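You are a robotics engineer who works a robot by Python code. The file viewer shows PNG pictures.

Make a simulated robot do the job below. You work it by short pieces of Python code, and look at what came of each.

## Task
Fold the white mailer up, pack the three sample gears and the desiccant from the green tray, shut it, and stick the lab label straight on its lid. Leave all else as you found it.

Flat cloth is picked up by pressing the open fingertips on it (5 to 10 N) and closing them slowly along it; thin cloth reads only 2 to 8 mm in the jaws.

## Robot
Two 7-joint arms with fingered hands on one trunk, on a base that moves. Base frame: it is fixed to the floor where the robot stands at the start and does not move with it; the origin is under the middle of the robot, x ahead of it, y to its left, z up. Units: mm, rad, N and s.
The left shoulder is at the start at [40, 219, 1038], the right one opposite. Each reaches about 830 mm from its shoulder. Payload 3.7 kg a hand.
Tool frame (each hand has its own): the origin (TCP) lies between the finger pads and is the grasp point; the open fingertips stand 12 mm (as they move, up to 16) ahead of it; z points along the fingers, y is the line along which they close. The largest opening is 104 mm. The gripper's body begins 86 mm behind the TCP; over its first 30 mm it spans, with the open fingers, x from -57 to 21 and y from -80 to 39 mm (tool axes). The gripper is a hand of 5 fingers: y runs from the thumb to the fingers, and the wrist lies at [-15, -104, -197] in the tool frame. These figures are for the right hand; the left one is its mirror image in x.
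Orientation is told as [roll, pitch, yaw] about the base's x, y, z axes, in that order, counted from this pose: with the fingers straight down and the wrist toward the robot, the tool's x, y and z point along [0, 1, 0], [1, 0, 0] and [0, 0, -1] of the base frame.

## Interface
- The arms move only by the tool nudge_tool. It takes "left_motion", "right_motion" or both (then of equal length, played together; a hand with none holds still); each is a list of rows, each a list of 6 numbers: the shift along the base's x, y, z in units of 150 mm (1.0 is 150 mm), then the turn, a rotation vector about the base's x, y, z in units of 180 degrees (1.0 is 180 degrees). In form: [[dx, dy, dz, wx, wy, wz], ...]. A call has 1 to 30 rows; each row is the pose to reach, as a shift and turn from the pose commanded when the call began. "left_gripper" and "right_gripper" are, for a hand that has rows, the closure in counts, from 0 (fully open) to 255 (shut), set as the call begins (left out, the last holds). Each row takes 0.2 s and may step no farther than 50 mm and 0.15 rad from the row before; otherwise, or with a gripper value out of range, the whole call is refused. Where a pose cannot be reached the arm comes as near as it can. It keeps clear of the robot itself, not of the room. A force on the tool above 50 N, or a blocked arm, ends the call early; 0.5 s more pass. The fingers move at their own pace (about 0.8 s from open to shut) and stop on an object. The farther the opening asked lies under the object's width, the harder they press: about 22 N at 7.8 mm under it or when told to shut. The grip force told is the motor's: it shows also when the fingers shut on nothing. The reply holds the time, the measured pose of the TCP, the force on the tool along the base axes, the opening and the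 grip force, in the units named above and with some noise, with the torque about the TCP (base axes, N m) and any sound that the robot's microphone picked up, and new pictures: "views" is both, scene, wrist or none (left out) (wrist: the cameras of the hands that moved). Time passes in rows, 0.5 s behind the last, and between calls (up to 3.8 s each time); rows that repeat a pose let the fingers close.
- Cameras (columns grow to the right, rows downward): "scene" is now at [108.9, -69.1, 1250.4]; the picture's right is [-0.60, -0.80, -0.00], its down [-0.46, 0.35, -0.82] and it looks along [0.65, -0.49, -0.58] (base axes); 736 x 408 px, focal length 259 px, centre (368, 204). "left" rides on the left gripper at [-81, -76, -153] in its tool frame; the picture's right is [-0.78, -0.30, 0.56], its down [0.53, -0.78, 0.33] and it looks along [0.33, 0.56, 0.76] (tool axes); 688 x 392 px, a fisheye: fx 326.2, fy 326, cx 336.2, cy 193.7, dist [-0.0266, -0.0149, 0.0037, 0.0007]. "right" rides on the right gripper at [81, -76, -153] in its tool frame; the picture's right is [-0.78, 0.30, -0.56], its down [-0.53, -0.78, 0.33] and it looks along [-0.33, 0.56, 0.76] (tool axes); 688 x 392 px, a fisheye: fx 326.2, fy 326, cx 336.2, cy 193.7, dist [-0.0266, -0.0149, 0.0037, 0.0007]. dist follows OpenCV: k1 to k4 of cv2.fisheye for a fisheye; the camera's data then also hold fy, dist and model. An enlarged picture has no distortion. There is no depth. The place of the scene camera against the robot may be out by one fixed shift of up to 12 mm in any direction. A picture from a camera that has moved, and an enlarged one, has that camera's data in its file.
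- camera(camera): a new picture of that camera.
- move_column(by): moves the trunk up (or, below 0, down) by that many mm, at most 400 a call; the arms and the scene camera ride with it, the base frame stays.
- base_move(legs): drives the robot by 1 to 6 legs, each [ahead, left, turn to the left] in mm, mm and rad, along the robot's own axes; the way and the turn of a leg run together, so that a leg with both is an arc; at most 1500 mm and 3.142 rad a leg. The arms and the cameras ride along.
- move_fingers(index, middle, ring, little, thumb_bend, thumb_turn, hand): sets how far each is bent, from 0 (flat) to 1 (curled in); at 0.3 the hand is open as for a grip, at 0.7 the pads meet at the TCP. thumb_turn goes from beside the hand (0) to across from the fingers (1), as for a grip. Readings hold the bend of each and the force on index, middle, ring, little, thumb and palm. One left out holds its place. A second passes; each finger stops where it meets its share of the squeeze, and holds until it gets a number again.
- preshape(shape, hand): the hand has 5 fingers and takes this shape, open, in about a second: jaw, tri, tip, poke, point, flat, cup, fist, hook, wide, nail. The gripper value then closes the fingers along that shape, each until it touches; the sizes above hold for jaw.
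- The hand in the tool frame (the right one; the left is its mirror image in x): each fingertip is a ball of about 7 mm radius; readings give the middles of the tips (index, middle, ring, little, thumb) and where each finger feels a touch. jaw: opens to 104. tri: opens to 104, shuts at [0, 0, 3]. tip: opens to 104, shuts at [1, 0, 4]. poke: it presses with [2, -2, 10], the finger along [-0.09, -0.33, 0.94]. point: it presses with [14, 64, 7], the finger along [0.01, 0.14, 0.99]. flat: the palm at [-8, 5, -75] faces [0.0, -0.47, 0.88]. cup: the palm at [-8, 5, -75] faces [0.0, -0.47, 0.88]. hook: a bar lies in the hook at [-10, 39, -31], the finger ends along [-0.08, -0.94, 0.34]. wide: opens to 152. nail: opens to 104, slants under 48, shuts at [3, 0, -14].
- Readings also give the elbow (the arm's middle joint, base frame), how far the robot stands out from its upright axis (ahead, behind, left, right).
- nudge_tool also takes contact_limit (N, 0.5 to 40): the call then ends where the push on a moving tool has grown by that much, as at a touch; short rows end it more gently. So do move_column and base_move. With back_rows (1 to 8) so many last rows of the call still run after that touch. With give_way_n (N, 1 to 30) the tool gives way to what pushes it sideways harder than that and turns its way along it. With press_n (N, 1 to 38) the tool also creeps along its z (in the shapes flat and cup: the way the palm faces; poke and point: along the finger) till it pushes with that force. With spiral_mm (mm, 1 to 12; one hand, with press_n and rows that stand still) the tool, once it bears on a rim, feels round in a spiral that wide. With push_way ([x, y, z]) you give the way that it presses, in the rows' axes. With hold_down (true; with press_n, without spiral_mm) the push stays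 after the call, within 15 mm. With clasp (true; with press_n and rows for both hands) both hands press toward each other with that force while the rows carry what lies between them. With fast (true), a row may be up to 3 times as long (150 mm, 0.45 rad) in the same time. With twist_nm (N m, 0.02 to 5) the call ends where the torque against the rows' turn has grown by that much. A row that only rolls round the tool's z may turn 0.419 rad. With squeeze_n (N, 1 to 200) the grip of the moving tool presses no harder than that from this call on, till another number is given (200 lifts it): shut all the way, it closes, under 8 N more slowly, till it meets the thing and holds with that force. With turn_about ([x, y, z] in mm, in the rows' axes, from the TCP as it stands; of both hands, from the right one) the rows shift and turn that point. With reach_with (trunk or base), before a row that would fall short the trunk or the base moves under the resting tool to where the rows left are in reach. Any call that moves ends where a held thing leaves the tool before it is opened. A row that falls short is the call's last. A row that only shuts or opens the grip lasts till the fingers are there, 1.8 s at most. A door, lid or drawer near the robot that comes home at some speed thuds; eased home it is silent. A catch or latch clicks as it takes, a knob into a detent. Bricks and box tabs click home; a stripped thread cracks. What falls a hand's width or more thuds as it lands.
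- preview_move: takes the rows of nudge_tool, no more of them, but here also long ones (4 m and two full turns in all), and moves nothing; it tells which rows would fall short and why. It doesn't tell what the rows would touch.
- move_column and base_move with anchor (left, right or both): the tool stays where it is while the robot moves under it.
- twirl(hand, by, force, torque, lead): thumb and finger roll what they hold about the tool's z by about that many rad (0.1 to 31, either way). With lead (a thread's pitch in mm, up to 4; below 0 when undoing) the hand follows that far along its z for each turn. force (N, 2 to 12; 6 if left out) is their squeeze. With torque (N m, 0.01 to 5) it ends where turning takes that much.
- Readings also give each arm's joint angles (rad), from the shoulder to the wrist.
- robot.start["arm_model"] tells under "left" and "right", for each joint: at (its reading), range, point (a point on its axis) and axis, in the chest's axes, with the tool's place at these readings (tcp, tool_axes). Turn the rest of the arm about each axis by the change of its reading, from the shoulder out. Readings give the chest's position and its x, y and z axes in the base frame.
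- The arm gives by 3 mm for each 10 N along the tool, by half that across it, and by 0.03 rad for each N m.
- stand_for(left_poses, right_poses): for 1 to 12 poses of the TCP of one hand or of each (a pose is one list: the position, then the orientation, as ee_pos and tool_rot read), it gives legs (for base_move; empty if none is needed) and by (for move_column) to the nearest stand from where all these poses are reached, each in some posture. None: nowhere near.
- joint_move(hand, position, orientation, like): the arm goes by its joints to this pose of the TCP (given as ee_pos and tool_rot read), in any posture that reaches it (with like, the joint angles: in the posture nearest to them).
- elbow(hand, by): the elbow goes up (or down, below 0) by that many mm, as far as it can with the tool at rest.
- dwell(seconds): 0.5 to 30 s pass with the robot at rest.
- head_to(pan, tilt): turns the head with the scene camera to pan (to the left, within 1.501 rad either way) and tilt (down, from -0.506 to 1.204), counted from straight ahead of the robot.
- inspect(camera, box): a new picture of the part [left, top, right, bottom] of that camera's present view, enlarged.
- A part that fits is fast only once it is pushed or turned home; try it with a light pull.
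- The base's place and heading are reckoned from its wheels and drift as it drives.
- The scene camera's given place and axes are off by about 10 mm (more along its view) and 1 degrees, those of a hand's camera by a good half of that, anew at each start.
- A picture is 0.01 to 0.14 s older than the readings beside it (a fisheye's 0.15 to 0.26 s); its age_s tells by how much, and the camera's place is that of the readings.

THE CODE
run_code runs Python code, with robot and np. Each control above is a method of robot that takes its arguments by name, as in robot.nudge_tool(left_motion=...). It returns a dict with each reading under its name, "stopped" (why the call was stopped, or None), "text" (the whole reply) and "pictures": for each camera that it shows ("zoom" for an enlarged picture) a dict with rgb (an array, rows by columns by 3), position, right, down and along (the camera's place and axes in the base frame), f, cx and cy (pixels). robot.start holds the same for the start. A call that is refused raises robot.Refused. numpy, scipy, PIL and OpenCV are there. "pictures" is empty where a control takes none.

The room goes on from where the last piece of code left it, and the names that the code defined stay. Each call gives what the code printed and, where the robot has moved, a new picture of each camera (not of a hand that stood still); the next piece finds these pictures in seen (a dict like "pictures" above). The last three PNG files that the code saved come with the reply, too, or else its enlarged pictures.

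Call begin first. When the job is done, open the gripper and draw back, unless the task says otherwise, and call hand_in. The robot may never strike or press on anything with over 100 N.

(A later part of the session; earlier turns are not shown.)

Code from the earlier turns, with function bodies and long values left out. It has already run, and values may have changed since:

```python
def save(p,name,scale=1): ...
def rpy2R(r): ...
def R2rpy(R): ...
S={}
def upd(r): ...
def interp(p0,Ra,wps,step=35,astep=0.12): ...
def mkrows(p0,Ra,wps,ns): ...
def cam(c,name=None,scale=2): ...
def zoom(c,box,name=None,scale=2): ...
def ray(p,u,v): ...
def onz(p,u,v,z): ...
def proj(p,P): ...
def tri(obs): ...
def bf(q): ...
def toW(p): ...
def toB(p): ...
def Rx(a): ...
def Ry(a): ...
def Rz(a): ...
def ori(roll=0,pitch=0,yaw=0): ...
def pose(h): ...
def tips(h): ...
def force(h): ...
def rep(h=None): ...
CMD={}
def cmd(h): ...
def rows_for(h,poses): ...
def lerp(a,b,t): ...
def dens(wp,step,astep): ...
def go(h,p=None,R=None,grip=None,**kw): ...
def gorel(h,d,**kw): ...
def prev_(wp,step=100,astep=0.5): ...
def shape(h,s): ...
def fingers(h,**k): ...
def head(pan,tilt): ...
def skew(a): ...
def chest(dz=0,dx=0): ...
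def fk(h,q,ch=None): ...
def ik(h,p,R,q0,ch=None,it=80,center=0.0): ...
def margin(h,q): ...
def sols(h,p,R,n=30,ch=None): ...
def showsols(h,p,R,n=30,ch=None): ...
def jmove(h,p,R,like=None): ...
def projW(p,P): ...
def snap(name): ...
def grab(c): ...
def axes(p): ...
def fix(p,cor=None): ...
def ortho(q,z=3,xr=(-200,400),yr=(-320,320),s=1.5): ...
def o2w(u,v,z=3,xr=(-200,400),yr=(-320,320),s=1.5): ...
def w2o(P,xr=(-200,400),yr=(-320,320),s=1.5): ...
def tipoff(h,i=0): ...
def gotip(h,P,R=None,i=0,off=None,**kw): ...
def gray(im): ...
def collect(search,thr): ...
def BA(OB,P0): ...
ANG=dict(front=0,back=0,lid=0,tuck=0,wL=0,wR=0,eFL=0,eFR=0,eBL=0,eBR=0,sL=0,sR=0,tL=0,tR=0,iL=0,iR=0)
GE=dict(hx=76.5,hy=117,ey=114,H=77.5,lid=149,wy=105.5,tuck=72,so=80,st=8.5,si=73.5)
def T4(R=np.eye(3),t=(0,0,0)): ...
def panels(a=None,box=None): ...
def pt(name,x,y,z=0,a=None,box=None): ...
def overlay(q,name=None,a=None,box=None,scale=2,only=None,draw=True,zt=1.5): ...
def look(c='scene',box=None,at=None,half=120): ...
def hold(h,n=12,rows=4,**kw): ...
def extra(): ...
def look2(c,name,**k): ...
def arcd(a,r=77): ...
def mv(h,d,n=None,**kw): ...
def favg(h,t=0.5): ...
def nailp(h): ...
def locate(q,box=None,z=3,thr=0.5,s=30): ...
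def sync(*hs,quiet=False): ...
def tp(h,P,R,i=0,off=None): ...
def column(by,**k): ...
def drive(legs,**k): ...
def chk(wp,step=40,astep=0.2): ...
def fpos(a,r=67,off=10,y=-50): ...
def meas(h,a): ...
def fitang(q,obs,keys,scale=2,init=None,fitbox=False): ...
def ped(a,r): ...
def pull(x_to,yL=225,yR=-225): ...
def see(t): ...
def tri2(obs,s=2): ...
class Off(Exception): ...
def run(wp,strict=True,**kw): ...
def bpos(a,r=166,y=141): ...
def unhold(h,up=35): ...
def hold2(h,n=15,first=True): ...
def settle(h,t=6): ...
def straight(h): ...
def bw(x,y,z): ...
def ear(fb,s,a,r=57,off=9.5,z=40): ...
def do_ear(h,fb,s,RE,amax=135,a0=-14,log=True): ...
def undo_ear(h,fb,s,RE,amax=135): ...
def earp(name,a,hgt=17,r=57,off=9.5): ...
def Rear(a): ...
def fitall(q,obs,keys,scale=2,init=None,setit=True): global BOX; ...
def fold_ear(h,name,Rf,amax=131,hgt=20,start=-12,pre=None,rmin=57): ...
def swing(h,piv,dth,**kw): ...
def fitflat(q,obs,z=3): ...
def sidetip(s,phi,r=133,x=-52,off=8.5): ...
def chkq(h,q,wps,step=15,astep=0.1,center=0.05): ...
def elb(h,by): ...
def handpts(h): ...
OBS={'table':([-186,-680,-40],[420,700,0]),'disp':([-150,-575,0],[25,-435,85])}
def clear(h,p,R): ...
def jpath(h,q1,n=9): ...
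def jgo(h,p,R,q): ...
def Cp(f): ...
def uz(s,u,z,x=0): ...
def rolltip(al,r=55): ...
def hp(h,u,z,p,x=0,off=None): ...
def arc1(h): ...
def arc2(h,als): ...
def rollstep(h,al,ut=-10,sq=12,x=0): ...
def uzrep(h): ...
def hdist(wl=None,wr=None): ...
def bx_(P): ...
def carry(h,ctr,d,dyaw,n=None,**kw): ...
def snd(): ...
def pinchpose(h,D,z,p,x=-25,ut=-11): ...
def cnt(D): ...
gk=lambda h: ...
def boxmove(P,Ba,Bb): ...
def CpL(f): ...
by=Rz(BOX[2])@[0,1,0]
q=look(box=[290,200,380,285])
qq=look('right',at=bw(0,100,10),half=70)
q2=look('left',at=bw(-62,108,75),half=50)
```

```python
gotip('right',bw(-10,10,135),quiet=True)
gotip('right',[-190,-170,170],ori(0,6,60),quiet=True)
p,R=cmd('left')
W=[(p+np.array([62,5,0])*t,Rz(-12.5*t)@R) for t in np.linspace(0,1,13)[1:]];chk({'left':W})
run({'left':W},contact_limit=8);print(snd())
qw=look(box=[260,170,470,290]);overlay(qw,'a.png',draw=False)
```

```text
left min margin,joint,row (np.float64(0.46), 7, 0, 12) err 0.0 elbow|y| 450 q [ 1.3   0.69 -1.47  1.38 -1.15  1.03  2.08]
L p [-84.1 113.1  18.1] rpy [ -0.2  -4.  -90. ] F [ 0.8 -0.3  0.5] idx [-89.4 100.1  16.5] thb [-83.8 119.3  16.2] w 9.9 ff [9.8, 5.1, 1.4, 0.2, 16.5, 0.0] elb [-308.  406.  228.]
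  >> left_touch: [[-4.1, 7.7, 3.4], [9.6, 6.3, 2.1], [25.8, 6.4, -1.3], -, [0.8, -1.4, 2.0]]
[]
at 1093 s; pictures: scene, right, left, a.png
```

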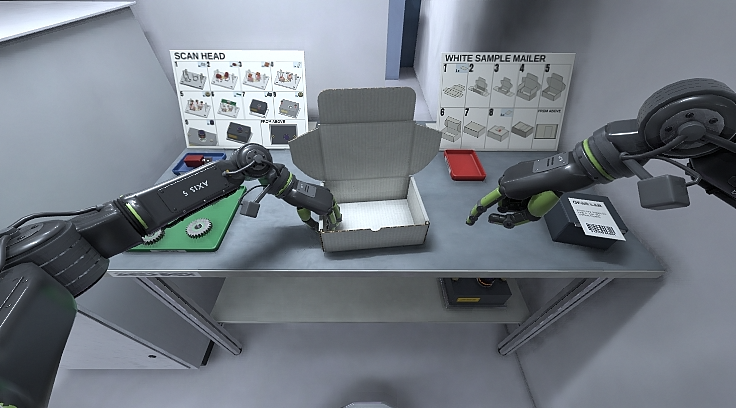

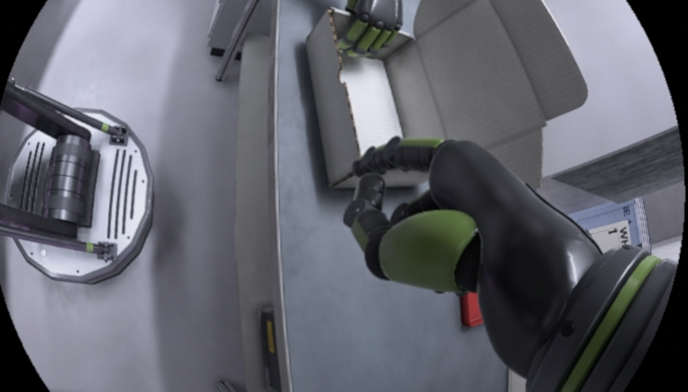

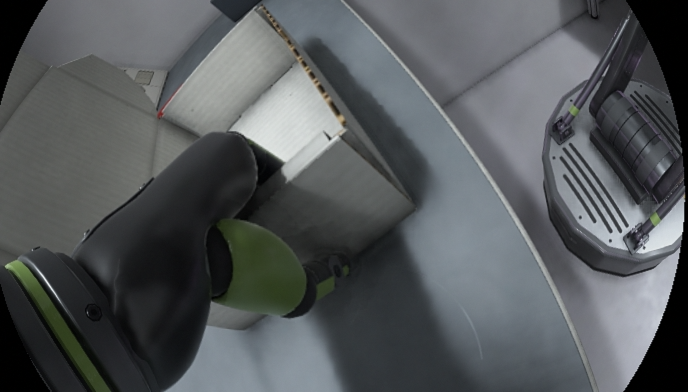

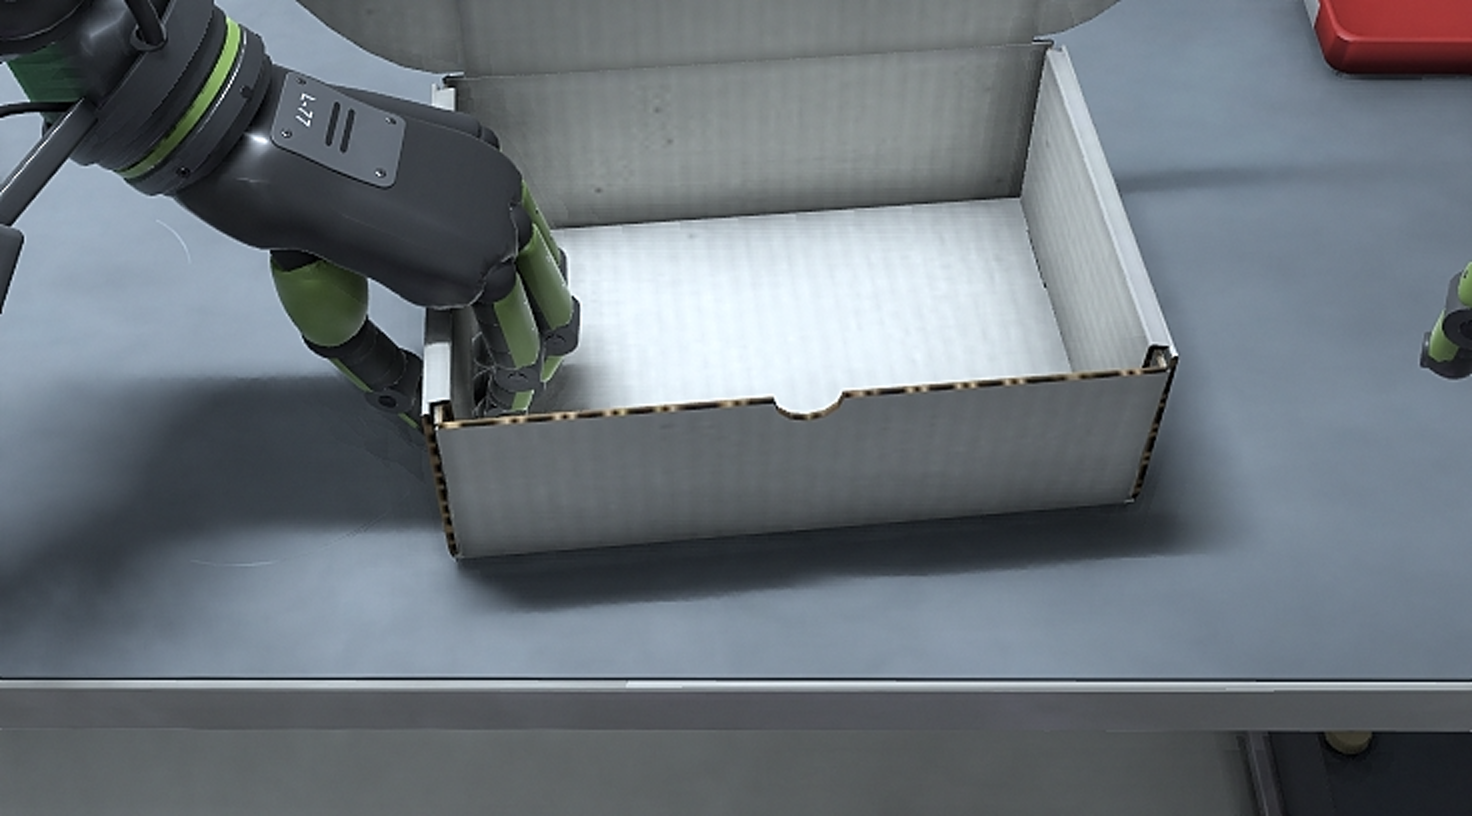

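```python
GE['hy']=118.5;GE['so']=79
ANG.update(sL=90,tL=80,iL=100,sR=90,tR=82,iR=98)
obs=[('sL',-77.5,0,456,557),('sL',-77.5,79,425,415),('sL',77.5,79,434,85),('sR',-77.5,0,1136,499),('sR',-77.5,-79,1174,356),('sR',77.5,-79,1062,46),('front',-77.5,114,440,425),('front',-77.5,-114,1167,368),('back',77.5,114,446,77),('back',77.5,-114,1052,41)]
BOX=[-55,-2,4];fitall(qw,obs,['front','back','sL','sR'])
bx=Rz(BOX[2])@[1,0,0];by=Rz(BOX[2])@[0,1,0]
run({'left':[(None,None)]*2},quiet=True,lg=255,squeeze_n=9)
q=look(box=[260,60,470,270]);overlay(q,'a.png',scale=1.5,only=['lid','tuck','back'])
top=pt('tuck',72,-30);print(bx_(top))
RRh=ori(0,10,25)
W=[tp('right',bw(-40,-90,335),RRh),tp('right',top+bx*24+[0,0,35],RRh),tp('right',top+bx*24+[0,0,-15],RRh)];chk({'right':W});print(S['right_joint angles'])
```

```text
{'front': np.float64(86.4), 'back': np.float64(85.2), 'sL': np.float64(89.4), 'sR': np.float64(90.4)} [-49.3  -2.3   5.6] res 2.2
[123.117 -30.    296.034]
right min margin,joint,row (np.float64(0.03), 3, 12, 13) err 0.396 elbow|y| 498 q [ 2.14 -0.06 -2.54  0.58 -0.41  1.16  2.97]
[1.361, 1.21, -1.058, 2.091, -1.377, 1.349, 2.955]
at 1094 s; pictures: scene, a.png
```

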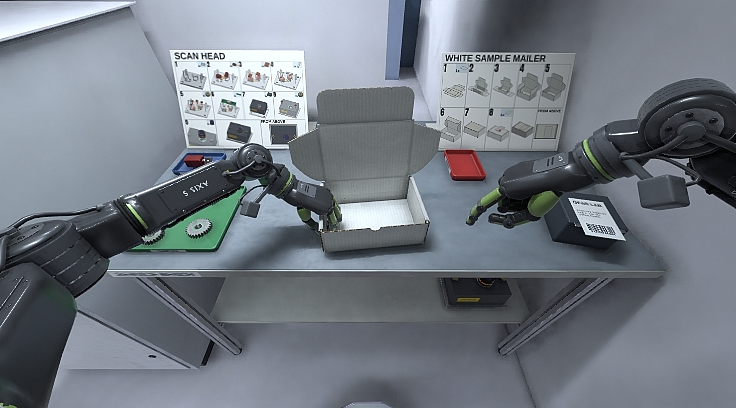

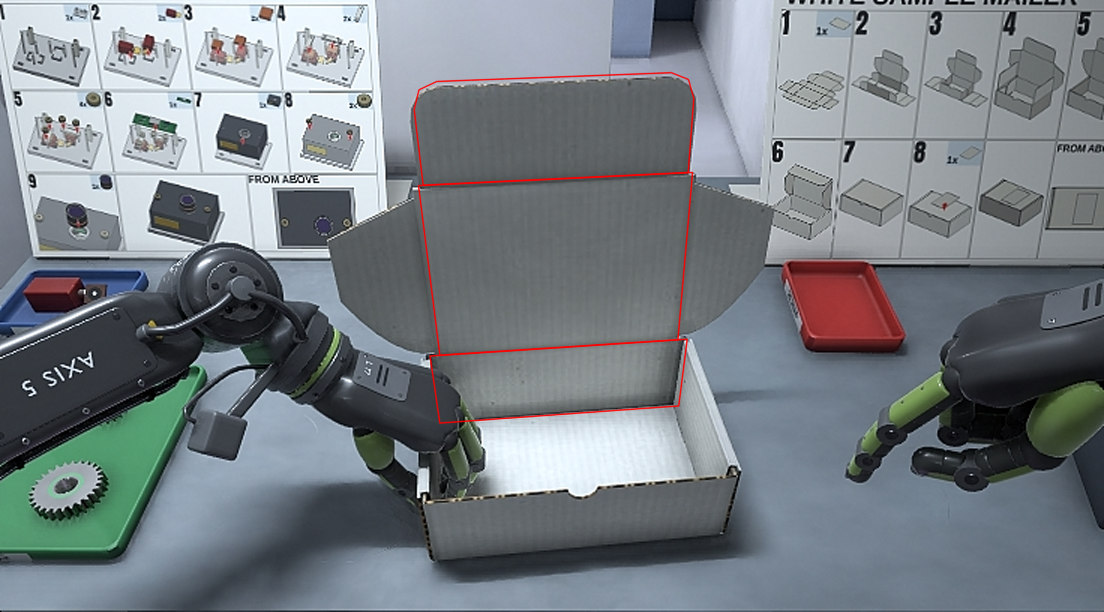

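```python
OBS['box']=([-140,-130,0],[40,125,85]);OBS['lid']=([10,-180,75],[95,185,300])
g=tp('right',[-200,-230,220],ori(0,6,50))
qg,e=ik('right',g[0],g[1],[1.36,1.2,-1.06,2.0,1.7,-1.35,-0.1],center=0.05);print(qg.round(2),e)
jpath('right',qg,9)
```

```text
[ 1.44  1.38 -0.99  2.08  1.86 -1.44 -0.14] 4.752917022660161e-08
[-192. -167.  173.] elb [-437. -505.  297.] {'table': 164, 'disp': 212, 'tray': 526, 'box': 99, 'lid': 150}
[-217.  -88.  267.] elb [-443. -508.  299.] {'table': 259, 'disp': 288, 'tray': 492, 'box': 188, 'lid': 164}
[-210.  -64.  382.] elb [-449. -510.  302.] {'table': 339, 'disp': 293, 'tray': 538, 'box': 268, 'lid': 180}
[-165.  -92.  476.] elb [-455. -512.  304.] {'table': 355, 'disp': 297, 'tray': 619, 'box': 318, 'lid': 186}
[ -98. -152.  512.] elb [-461. -514.  306.] {'table': 361, 'disp': 301, 'tray': 677, 'box': 343, 'lid': 191}
[ -39. -213.  475.] elb [-467. -516.  309.] {'table': 368, 'disp': 306, 'tray': 677, 'box': 336, 'lid': 175}
[ -26. -246.  383.] elb [-473. -518.  311.] {'table': 348, 'disp': 280, 'tray': 674, 'box': 302, 'lid': 102}
[ -81. -245.  281.] elb [-480. -520.  313.] {'table': 272, 'disp': 235, 'tray': 634, 'box': 218, 'lid': 103}
[-200. -230.  220.] elb [-486. -521.  314.] {'table': 211, 'disp': 219, 'tray': 601, 'box': 169, 'lid': 193}
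at 1094 s; pictures: none, as the robot has not moved
```

```python
try:
    jgo('right',g[0],g[1],qg)
    chk({'right':W})
except robot.Refused as e: print('refused',e)
```

```text
R p [-229.8 -288.4  226.3] rpy [ 0.1  5.9 50.1] F [-0.6 -0.1 -1.2] idx [-200.1 -231.6  219.6] thb [-221.9 -251.   250.1] w 0.0 ff [0.1, 0.0, 0.0, 0.0, 0.0, 0.0] elb [-488. -525.  316.]
  >> left_touch: [[-5.7, 7.4, 3.7], [10.9, 5.4, 1.5], -, -, [0.2, -2.0, 3.1]]
  >> heard: click, click
[1.525, 1.377, -1.068, 2.075, 1.874, -1.436, -0.138]
right min margin,joint,row (np.float64(0.18), 4, 10, 13) err 0.027 elbow|y| 512 q [ 1.84  0.05 -1.31  0.56  1.45 -1.47  0.07]
at 1100 s; pictures: scene, right
```

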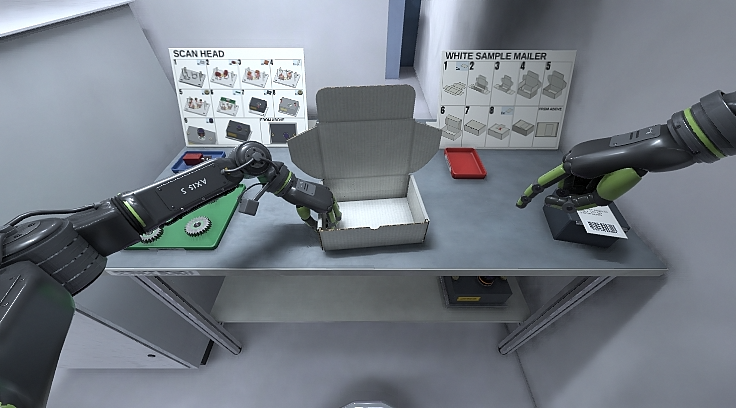

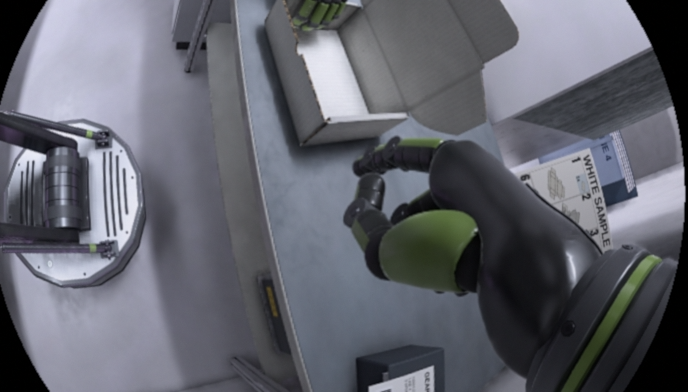

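```python
uzrep('left');print(chest()[0].round(1))
RRf=ori(0,12,50)
W=[tp('right',bw(-104,10,190),RRf),tp('right',bw(-102,45,110),RRf)];chk({'right':W})
run({'right':W},quiet=True);sync('right',quiet=True)
gotip('right',bw(-102,45,62),contact_limit=3,step=12,quiet=True)
mv('right',bx*16.5,n=8,contact_limit=3);upd(robot.dwell(seconds=1));print(snd())
mv('right',-bx*12,n=2,quiet=True);mv('right',[0,0,55],n=3,quiet=True)
RRp=ori(0,0,40);tc=bx_((tips('left')[0]+tips('left')[4])/2);print(tc)
T=bw(-63,tc[1]-5.0,84)
print(hdist(None,tp('right',T,RRp)))
W=[tp('right',T+[-10,-25,35],RRp),tp('right',T+[0,0,12],RRp)];chk({'right':W})
run({'right':W},step=12,quiet=True,contact_limit=3);sync('right',quiet=True);print(bx_(tips('right')[0]),S['stopped'])
q2=look('left',at=T,half=50);overlay(q2,'b.png',draw=False,scale=1.3)
q3=look('right',at=T,half=45);overlay(q3,'c.png',draw=False,scale=1.3)
```

```text
left mid [-15.3  10.8  16.2] thb [-24.  -11.   14.8] F [-0.2 -0.6 -2.1] [4.7, 2.1, 0.2, 0.0, 6.7, 0.1] None
[-595.2    4.5  309.9]
right min margin,joint,row (np.float64(0.4), 4, 1, 9) err 0.0 elbow|y| 513 q [ 1.6   0.54 -1.51  1.96  1.39 -1.26  0.56]
R p [-166.4  -21.9   72.9] rpy [-0.2 11.8 50.1] F [-2.4 -0.   1.7] idx [-138.5   32.6   60. ] thb [-157.2   17.3   93. ] w 0.0 ff [2.1, 0.0, 0.0, 0.0, 0.0, 0.0] elb [-281. -360.  266.]
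  >> left_touch: [[-5.5, 7.7, 2.9], [10.0, 6.1, 2.8], [27.0, 4.4, -0.2], -, [1.3, -2.1, 3.4]]
  >> right_touch: [[9.1, 64.2, -19.5], -, -, -, -]
[]
[-26.18  116.725  14.402]
(11, np.int64(11), np.int64(0))
right min margin,joint,row (np.float64(0.47), 4, 1, 3) err 0.0 elbow|y| 355 q [ 1.43  0.39 -1.49  1.96  0.96 -1.22  0.92]
[-64.514 111.889  94.33 ] None
at 1117 s; pictures: scene, right, b.png, c.png
```

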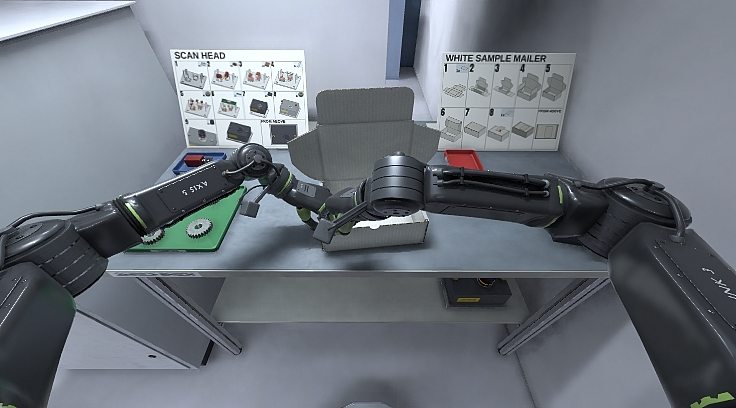

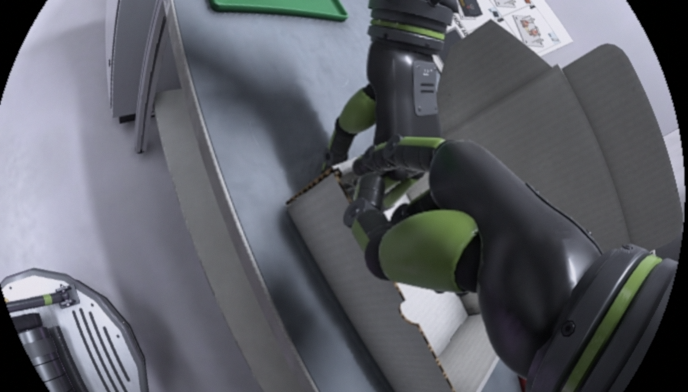

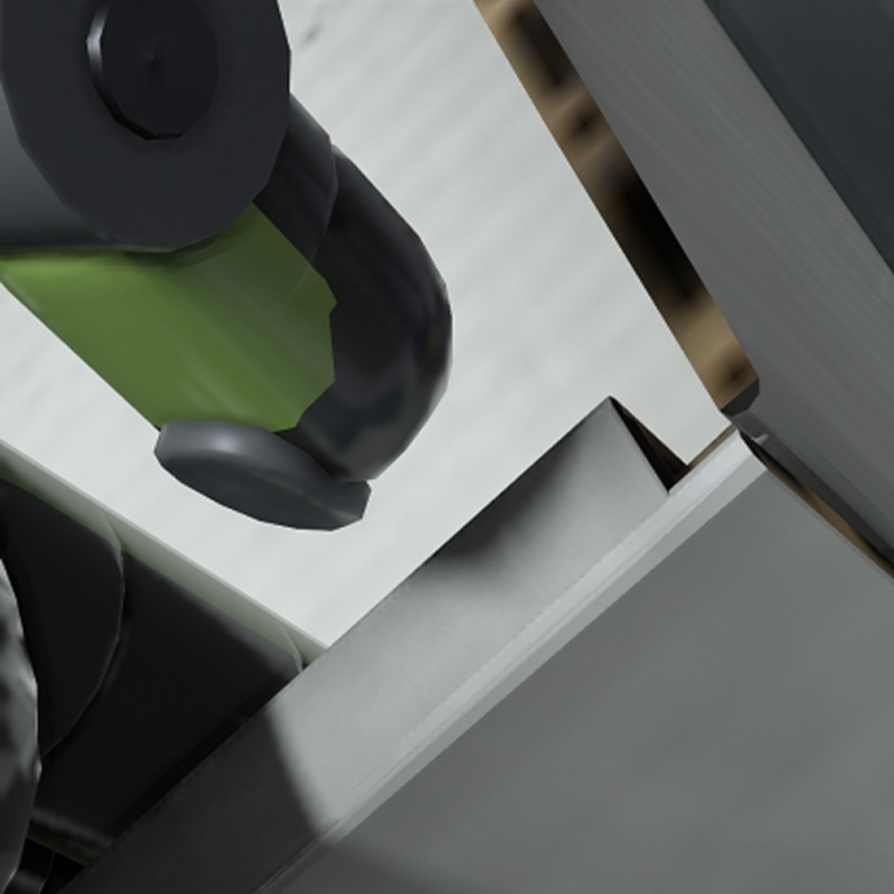

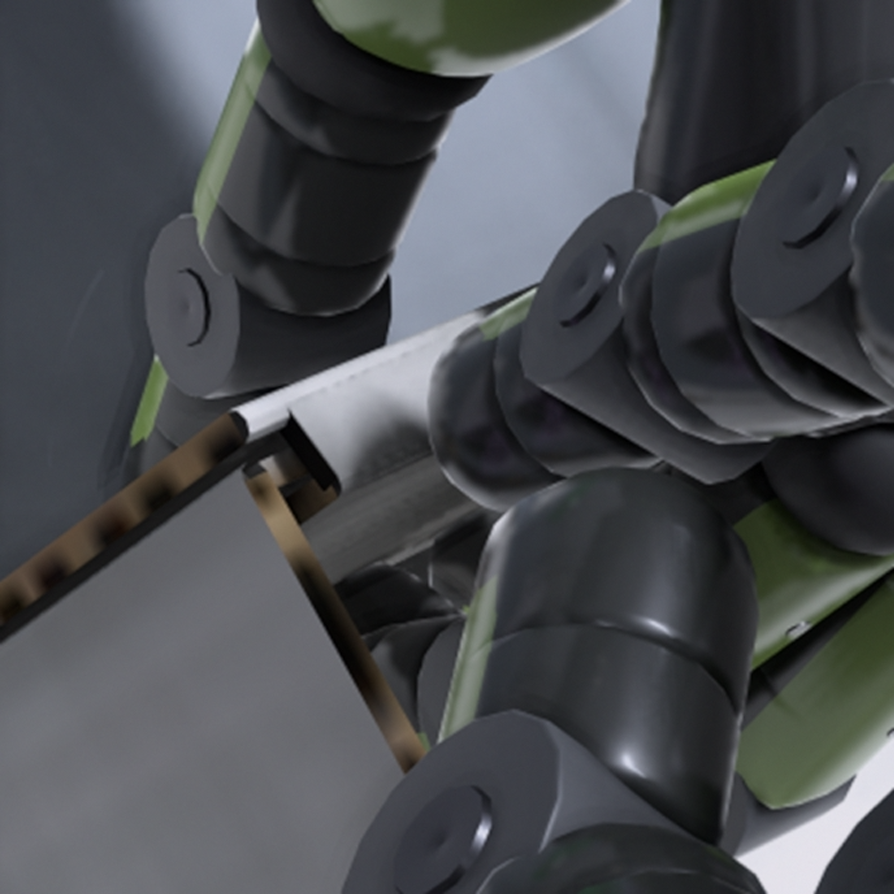

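```python
mv('right',by*0.5+[0,0,-5],n=4,contact_limit=1.5,quiet=True)
back=-(RRp@[0,1,0])
print(bx_(tips('right')[0]).round(1),force('right').round(1),S['right_touch'][0])
for k in range(10):
    mv('right',back*1.2+[0,0,-3],n=2,quiet=True);CMD.pop('right',None)
    print(bx_(tips('right')[0]).round(1),force('right').round(1),S['right_touch'][0],S['left_width'],S['left_finger forces'][4],snd())
    if force('right')[2]>20: break
q2=look('left',at=T,half=50);overlay(q2,'b.png',draw=False,scale=1.3)
mv('right',-back*8+[0,0,28],n=5,quiet=True);CMD.pop('right',None);print(snd())
mv('right',back*10+[0,0,25],n=3,quiet=True);CMD.pop('right',None);print(snd())
run({'right':[tp('right',bw(-40,-70,150),ori(0,-5,85))]},quiet=True)
go('left',grip=170,quiet=True);upd(robot.dwell(seconds=0.6));uzrep('left');print(snd())
mv('left',[0,0,100]-bx*8,n=7,quiet=True,contact_limit=3);print(snd())
mv('left',by*90-bx*60+[0,0,20],n=5,quiet=True)
q3=look('right',at=bw(0,110,20),half=60);overlay(q3,'c.png',draw=False,scale=1.5)
qw=look(box=[290,170,450,270]);overlay(qw,'a.png',draw=False)
```

```text
[-63.3 113.6  90.2] [ 0.2 -0.5 -0.2] [7.4, 66.4, -19.1]
[-66.5 112.7  89.9] [ 0.3 -0.2  0.7] [16.0, 63.5, 5.4] 7.4 7.4 []
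[-65.6 112.9  88.2] [-1.1 -1.   4.5] [14.6, 68.5, 4.5] 7.4 7.4 []
[-65.4 112.9  88.2] [-0.1 -0.8  6.1] [14.5, 69.4, 3.5] 7.6 7.0 []
[-64.6 112.9  88.5] [-0. -2.  9.] [13.6, 69.0, 3.9] 7.6 7.1 []
[-65.2 112.1  87.4] [-0.1 -0.3 12.6] [13.7, 70.8, 4.2] 7.6 7.0 []
[-66. 112.  87.] [ 0.6  0.8 15.6] [12.9, 68.7, 4.7] 7.6 7.1 []
[-67.2 110.7  86. ] [ 2.  -1.  18.6] [14.0, 70.2, 4.1] 8.5 6.3 []
[-66.7 110.4  85.7] [ 1.3 -1.  20.8] [14.2, 71.3, 3.9] 8.5 6.3 []
!! off right 15.9 0.065
[]
[]
left mid [-14.6  22.4  16. ] thb [-21.2 -27.2  13.4] F [ 0.4 -0.   0. ] [0.0, 0.0, 0.1, 0.0, 0.0, 0.0] None
[]
[]
at 1138 s; pictures: scene, right, left, b.png, c.png, a.png
```

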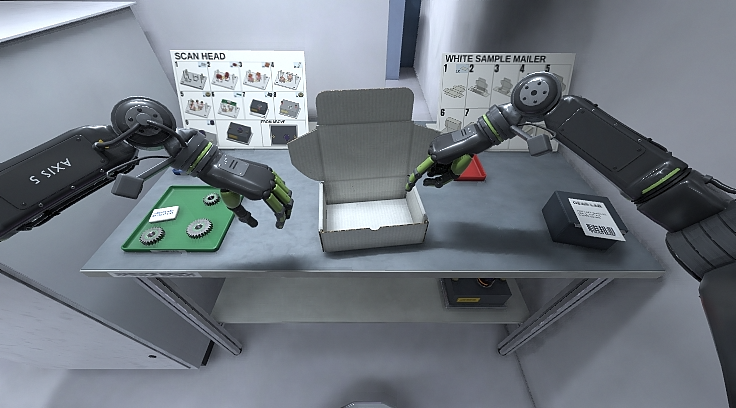

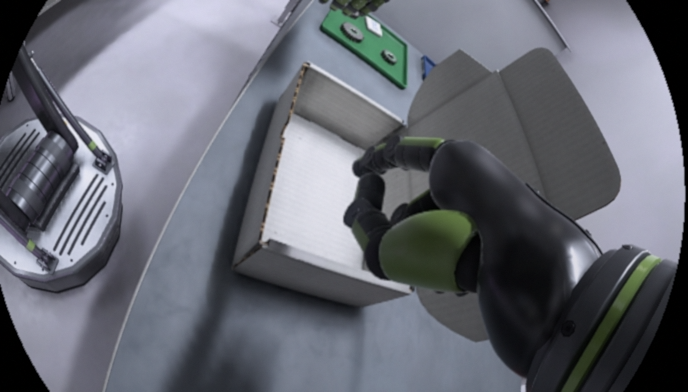

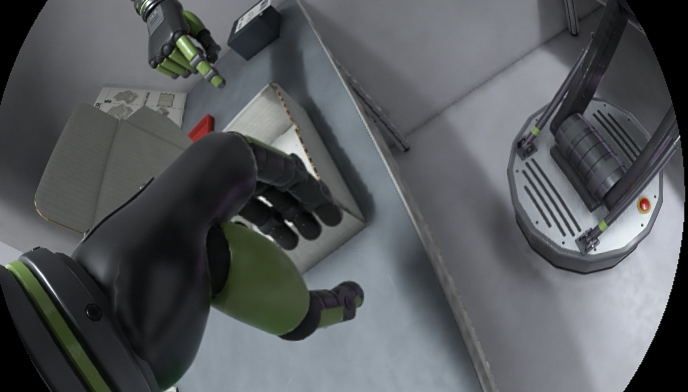

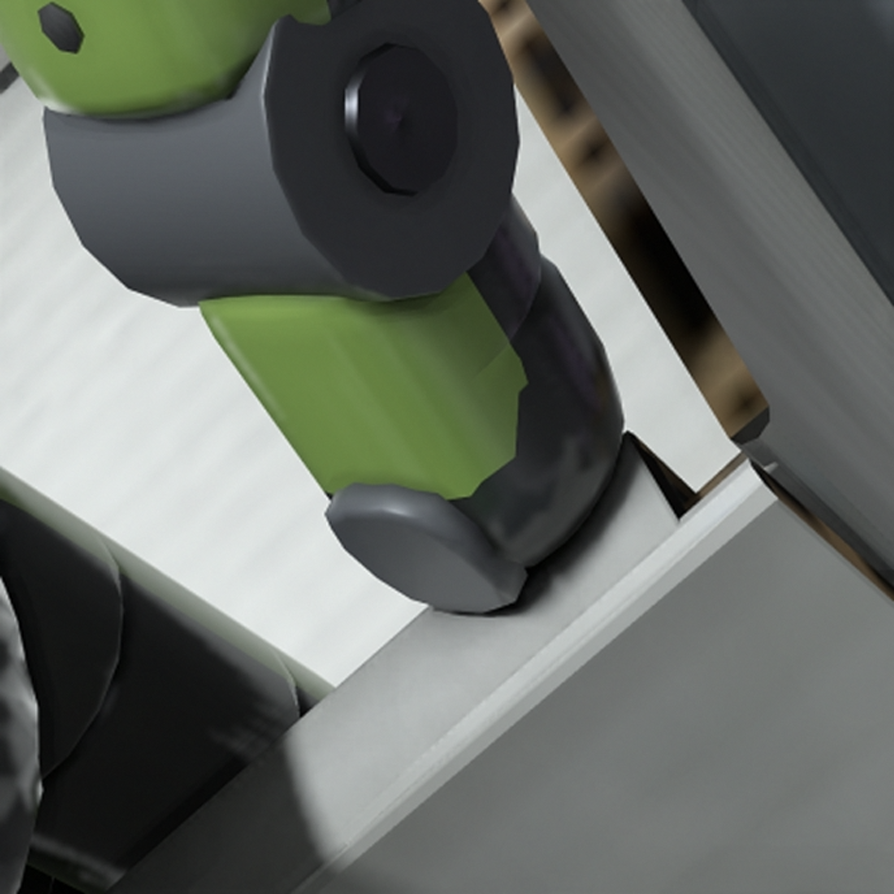

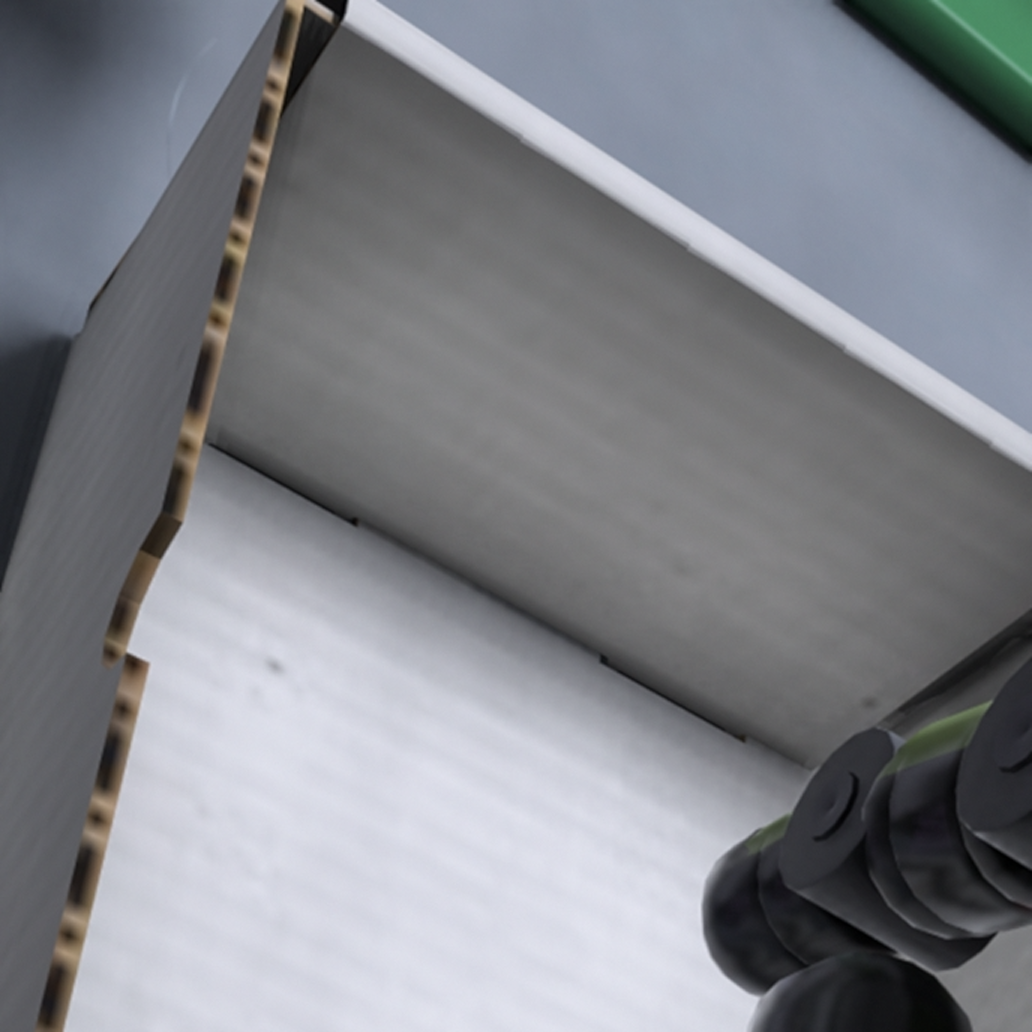

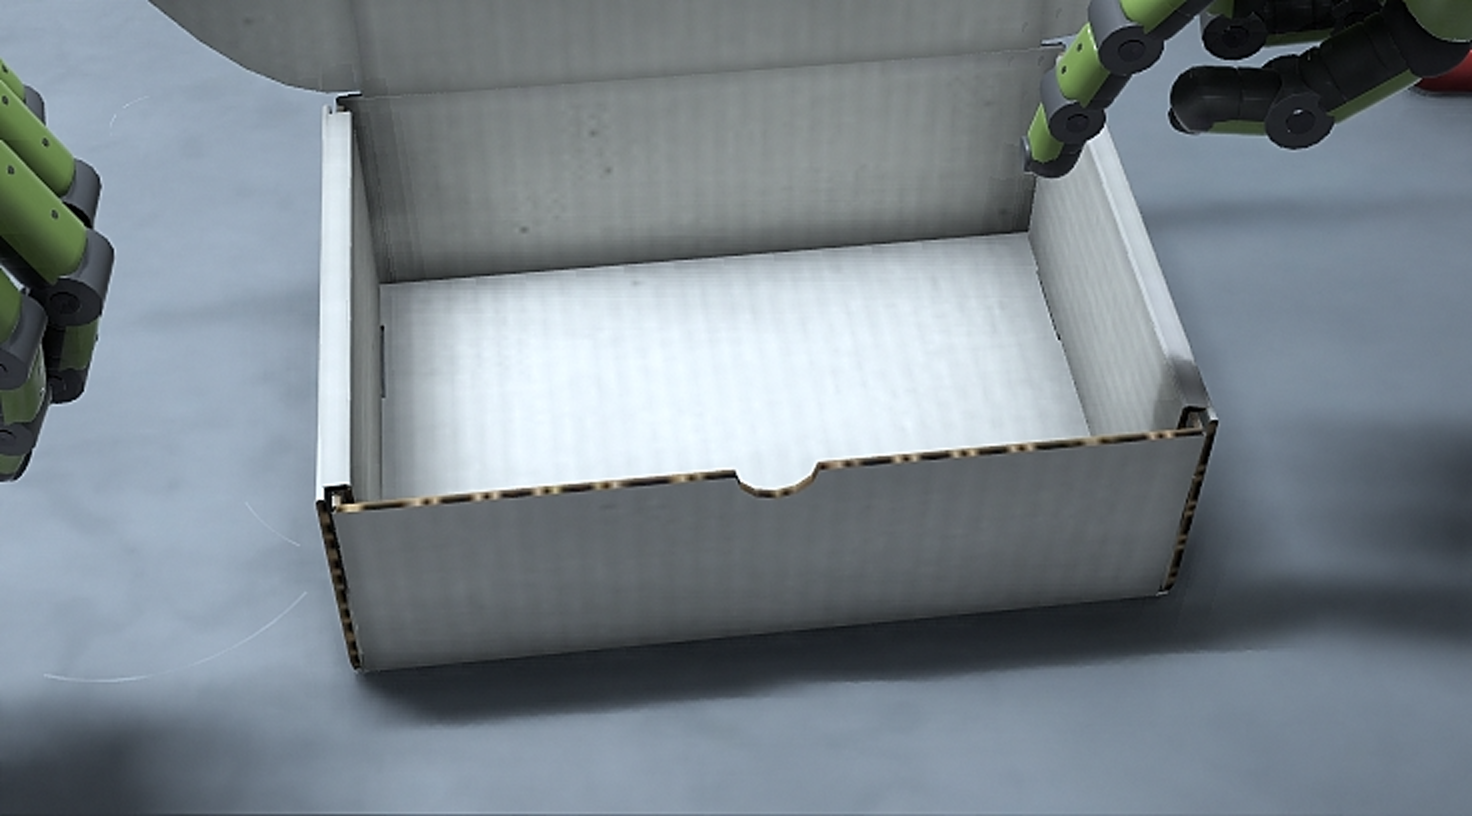

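```python
obs=[('sL',-77.5,0,358,668),('sL',-77.5,79,320,501),('sL',77.5,79,326,104),('sR',-77.5,0,1168,591),('sR',-77.5,-79,1213,421),('front',-77.5,114,337,510),('front',-77.5,-114,1205,432),('back',77.5,114,339,97),('back',77.5,-114,1062,44)]
fitall(qw,obs,['front','back','sL','sR'])
bx=Rz(BOX[2])@[1,0,0];by=Rz(BOX[2])@[0,1,0]
run({'right':[tp('right',bw(-70,-200,170),ori(0,0,70))]},quiet=True)
shape('left','point');settle('left',3)
run({'left':[tp('left',bw(-30,70,135),ori(0,-5,-84))]},quiet=True)
q3=look('left',at=bw(0,-110,15),half=55);overlay(q3,'c.png',draw=False,scale=1.8)
q=look(at=bw(-10,-112,50),half=35);overlay(q,'a.png',draw=False,scale=1.6)
```

```text
{'front': np.float64(86.8), 'back': np.float64(85.4), 'sL': np.float64(89.6), 'sR': np.float64(90.3)} [-47.3   0.5   6.4] res 2.3
point [0.28, 0.97, 0.96, 0.96, 0.96, 0.58] [[-12.8, 59.4, 2.0], [9.5, -7.2, -52.0], [24.4, -10.8, -56.1], [37.2, -10.0, -61.0], [-18.6, 33.1, -27.4]]
left [[-12.9, 59.0, 2.6], [9.2, -7.0, -57.6], [25.1, -9.5, -62.6], [36.9, -9.9, -66.2], [-16.9, 30.9, -27.4]]
at 1144 s; pictures: scene, right, left, c.png, a.png
```

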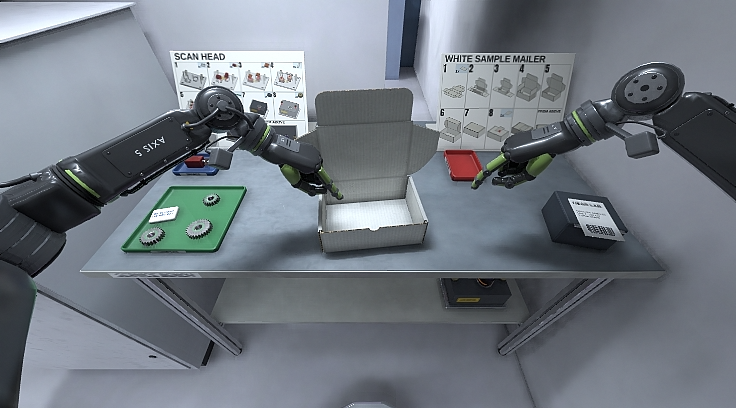

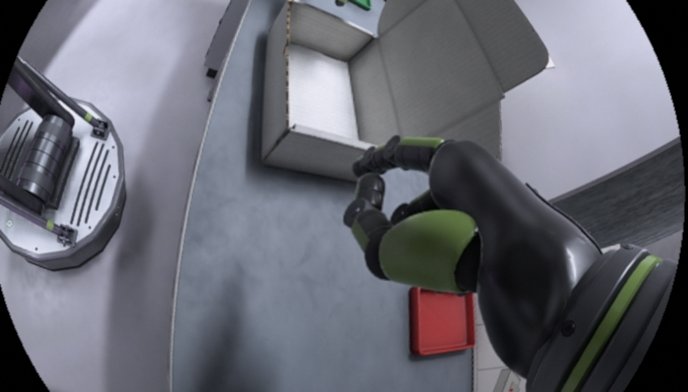

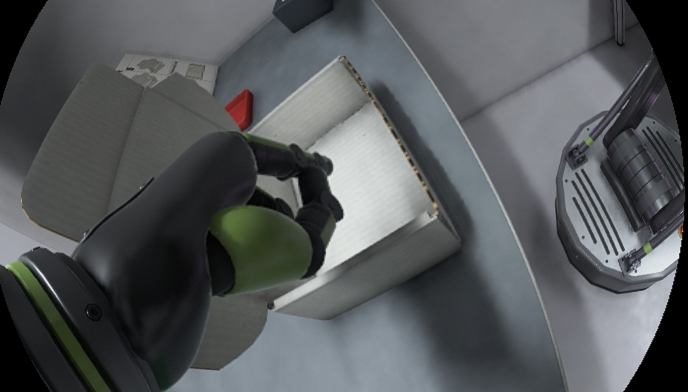

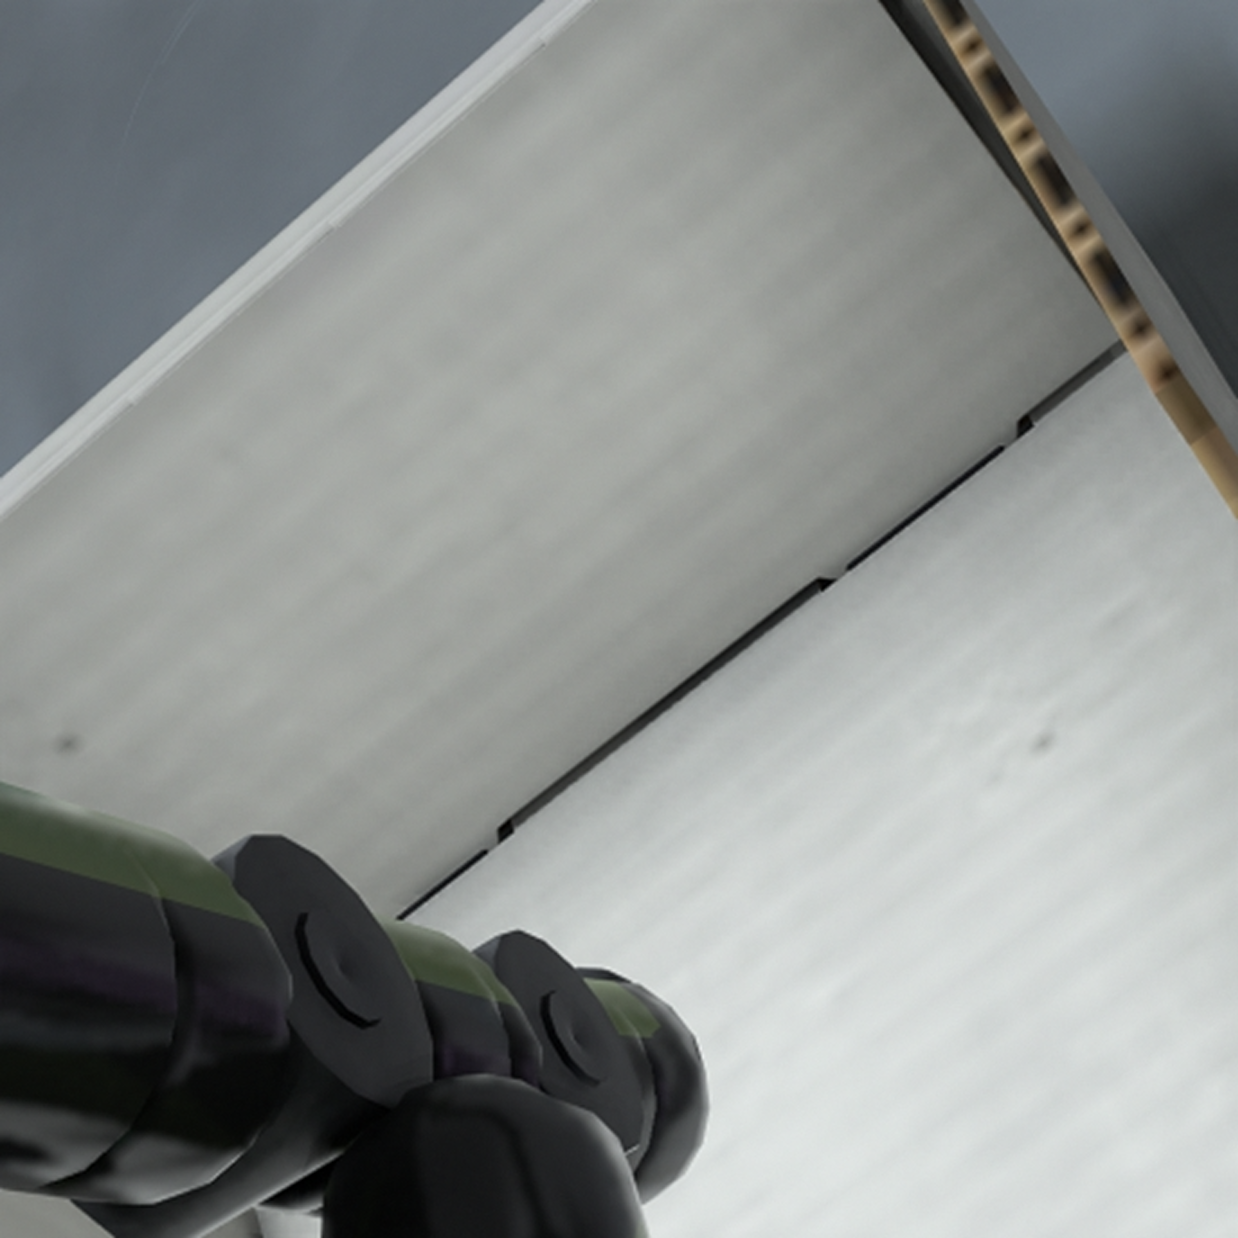

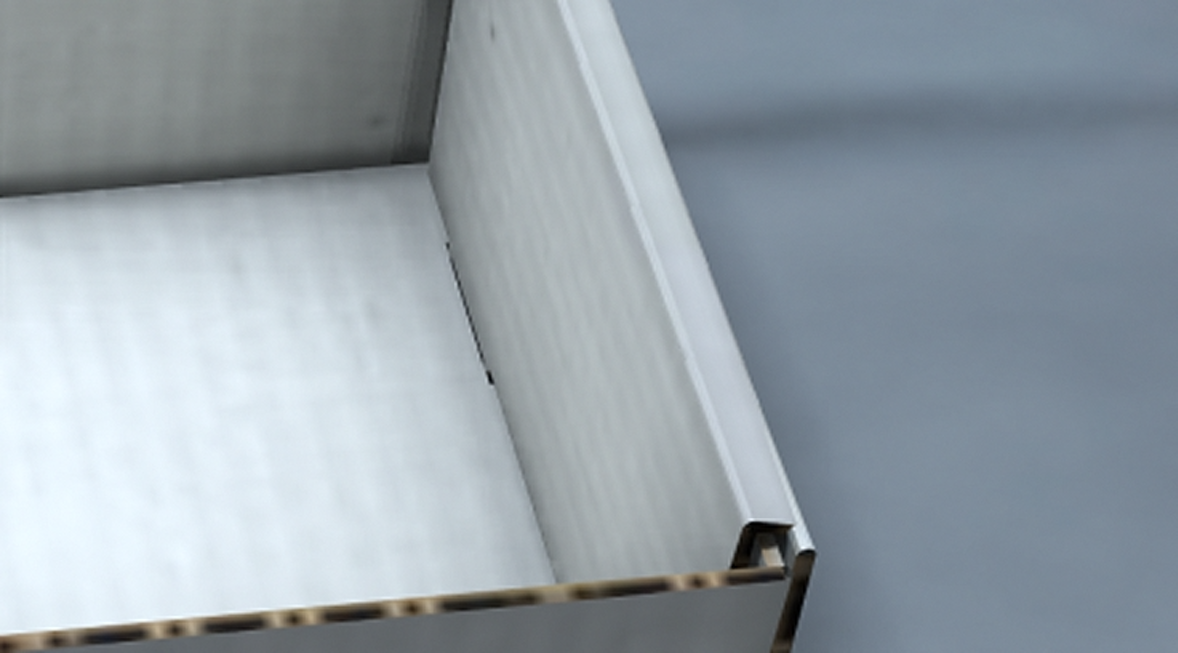

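```python
RRq=ori(0,0,15);T=bw(0,-111.5,82)
W=[tp('right',T+[-20,0,60],RRq),tp('right',T+[0,0,14],RRq)];chk({'right':W});print([hdist(None,w) for w in W])
run({'left':[tp('left',bw(-30,95,140),ori(0,-5,-84))],'right':W[:1]},quiet=True);run({'right':W[1:]},quiet=True,step=12);sync('right',quiet=True)
print(bx_(tips('right')[0]).round(1))
q=look(at=T,half=25);overlay(q,'a.png',draw=False,scale=1.4)
q2=look('right',at=T,half=45);overlay(q2,'b.png',draw=True,only=['tR'],scale=1.3)
q3=look('left',at=T,half=45);overlay(q3,'c.png',draw=True,only=['tR'],scale=1.3)
```

```text
right min margin,joint,row (np.float64(0.46), 4, 4, 7) err 0.0 elbow|y| 482 q [ 1.37  0.82 -1.4   1.97  0.95 -1.23  0.92]
[(161, np.int64(0), np.int64(0)), (161, np.int64(11), np.int64(16))]
[  -0.3 -112.2   97. ]
at 1149 s; pictures: scene, right, left, a.png, b.png, c.png
```

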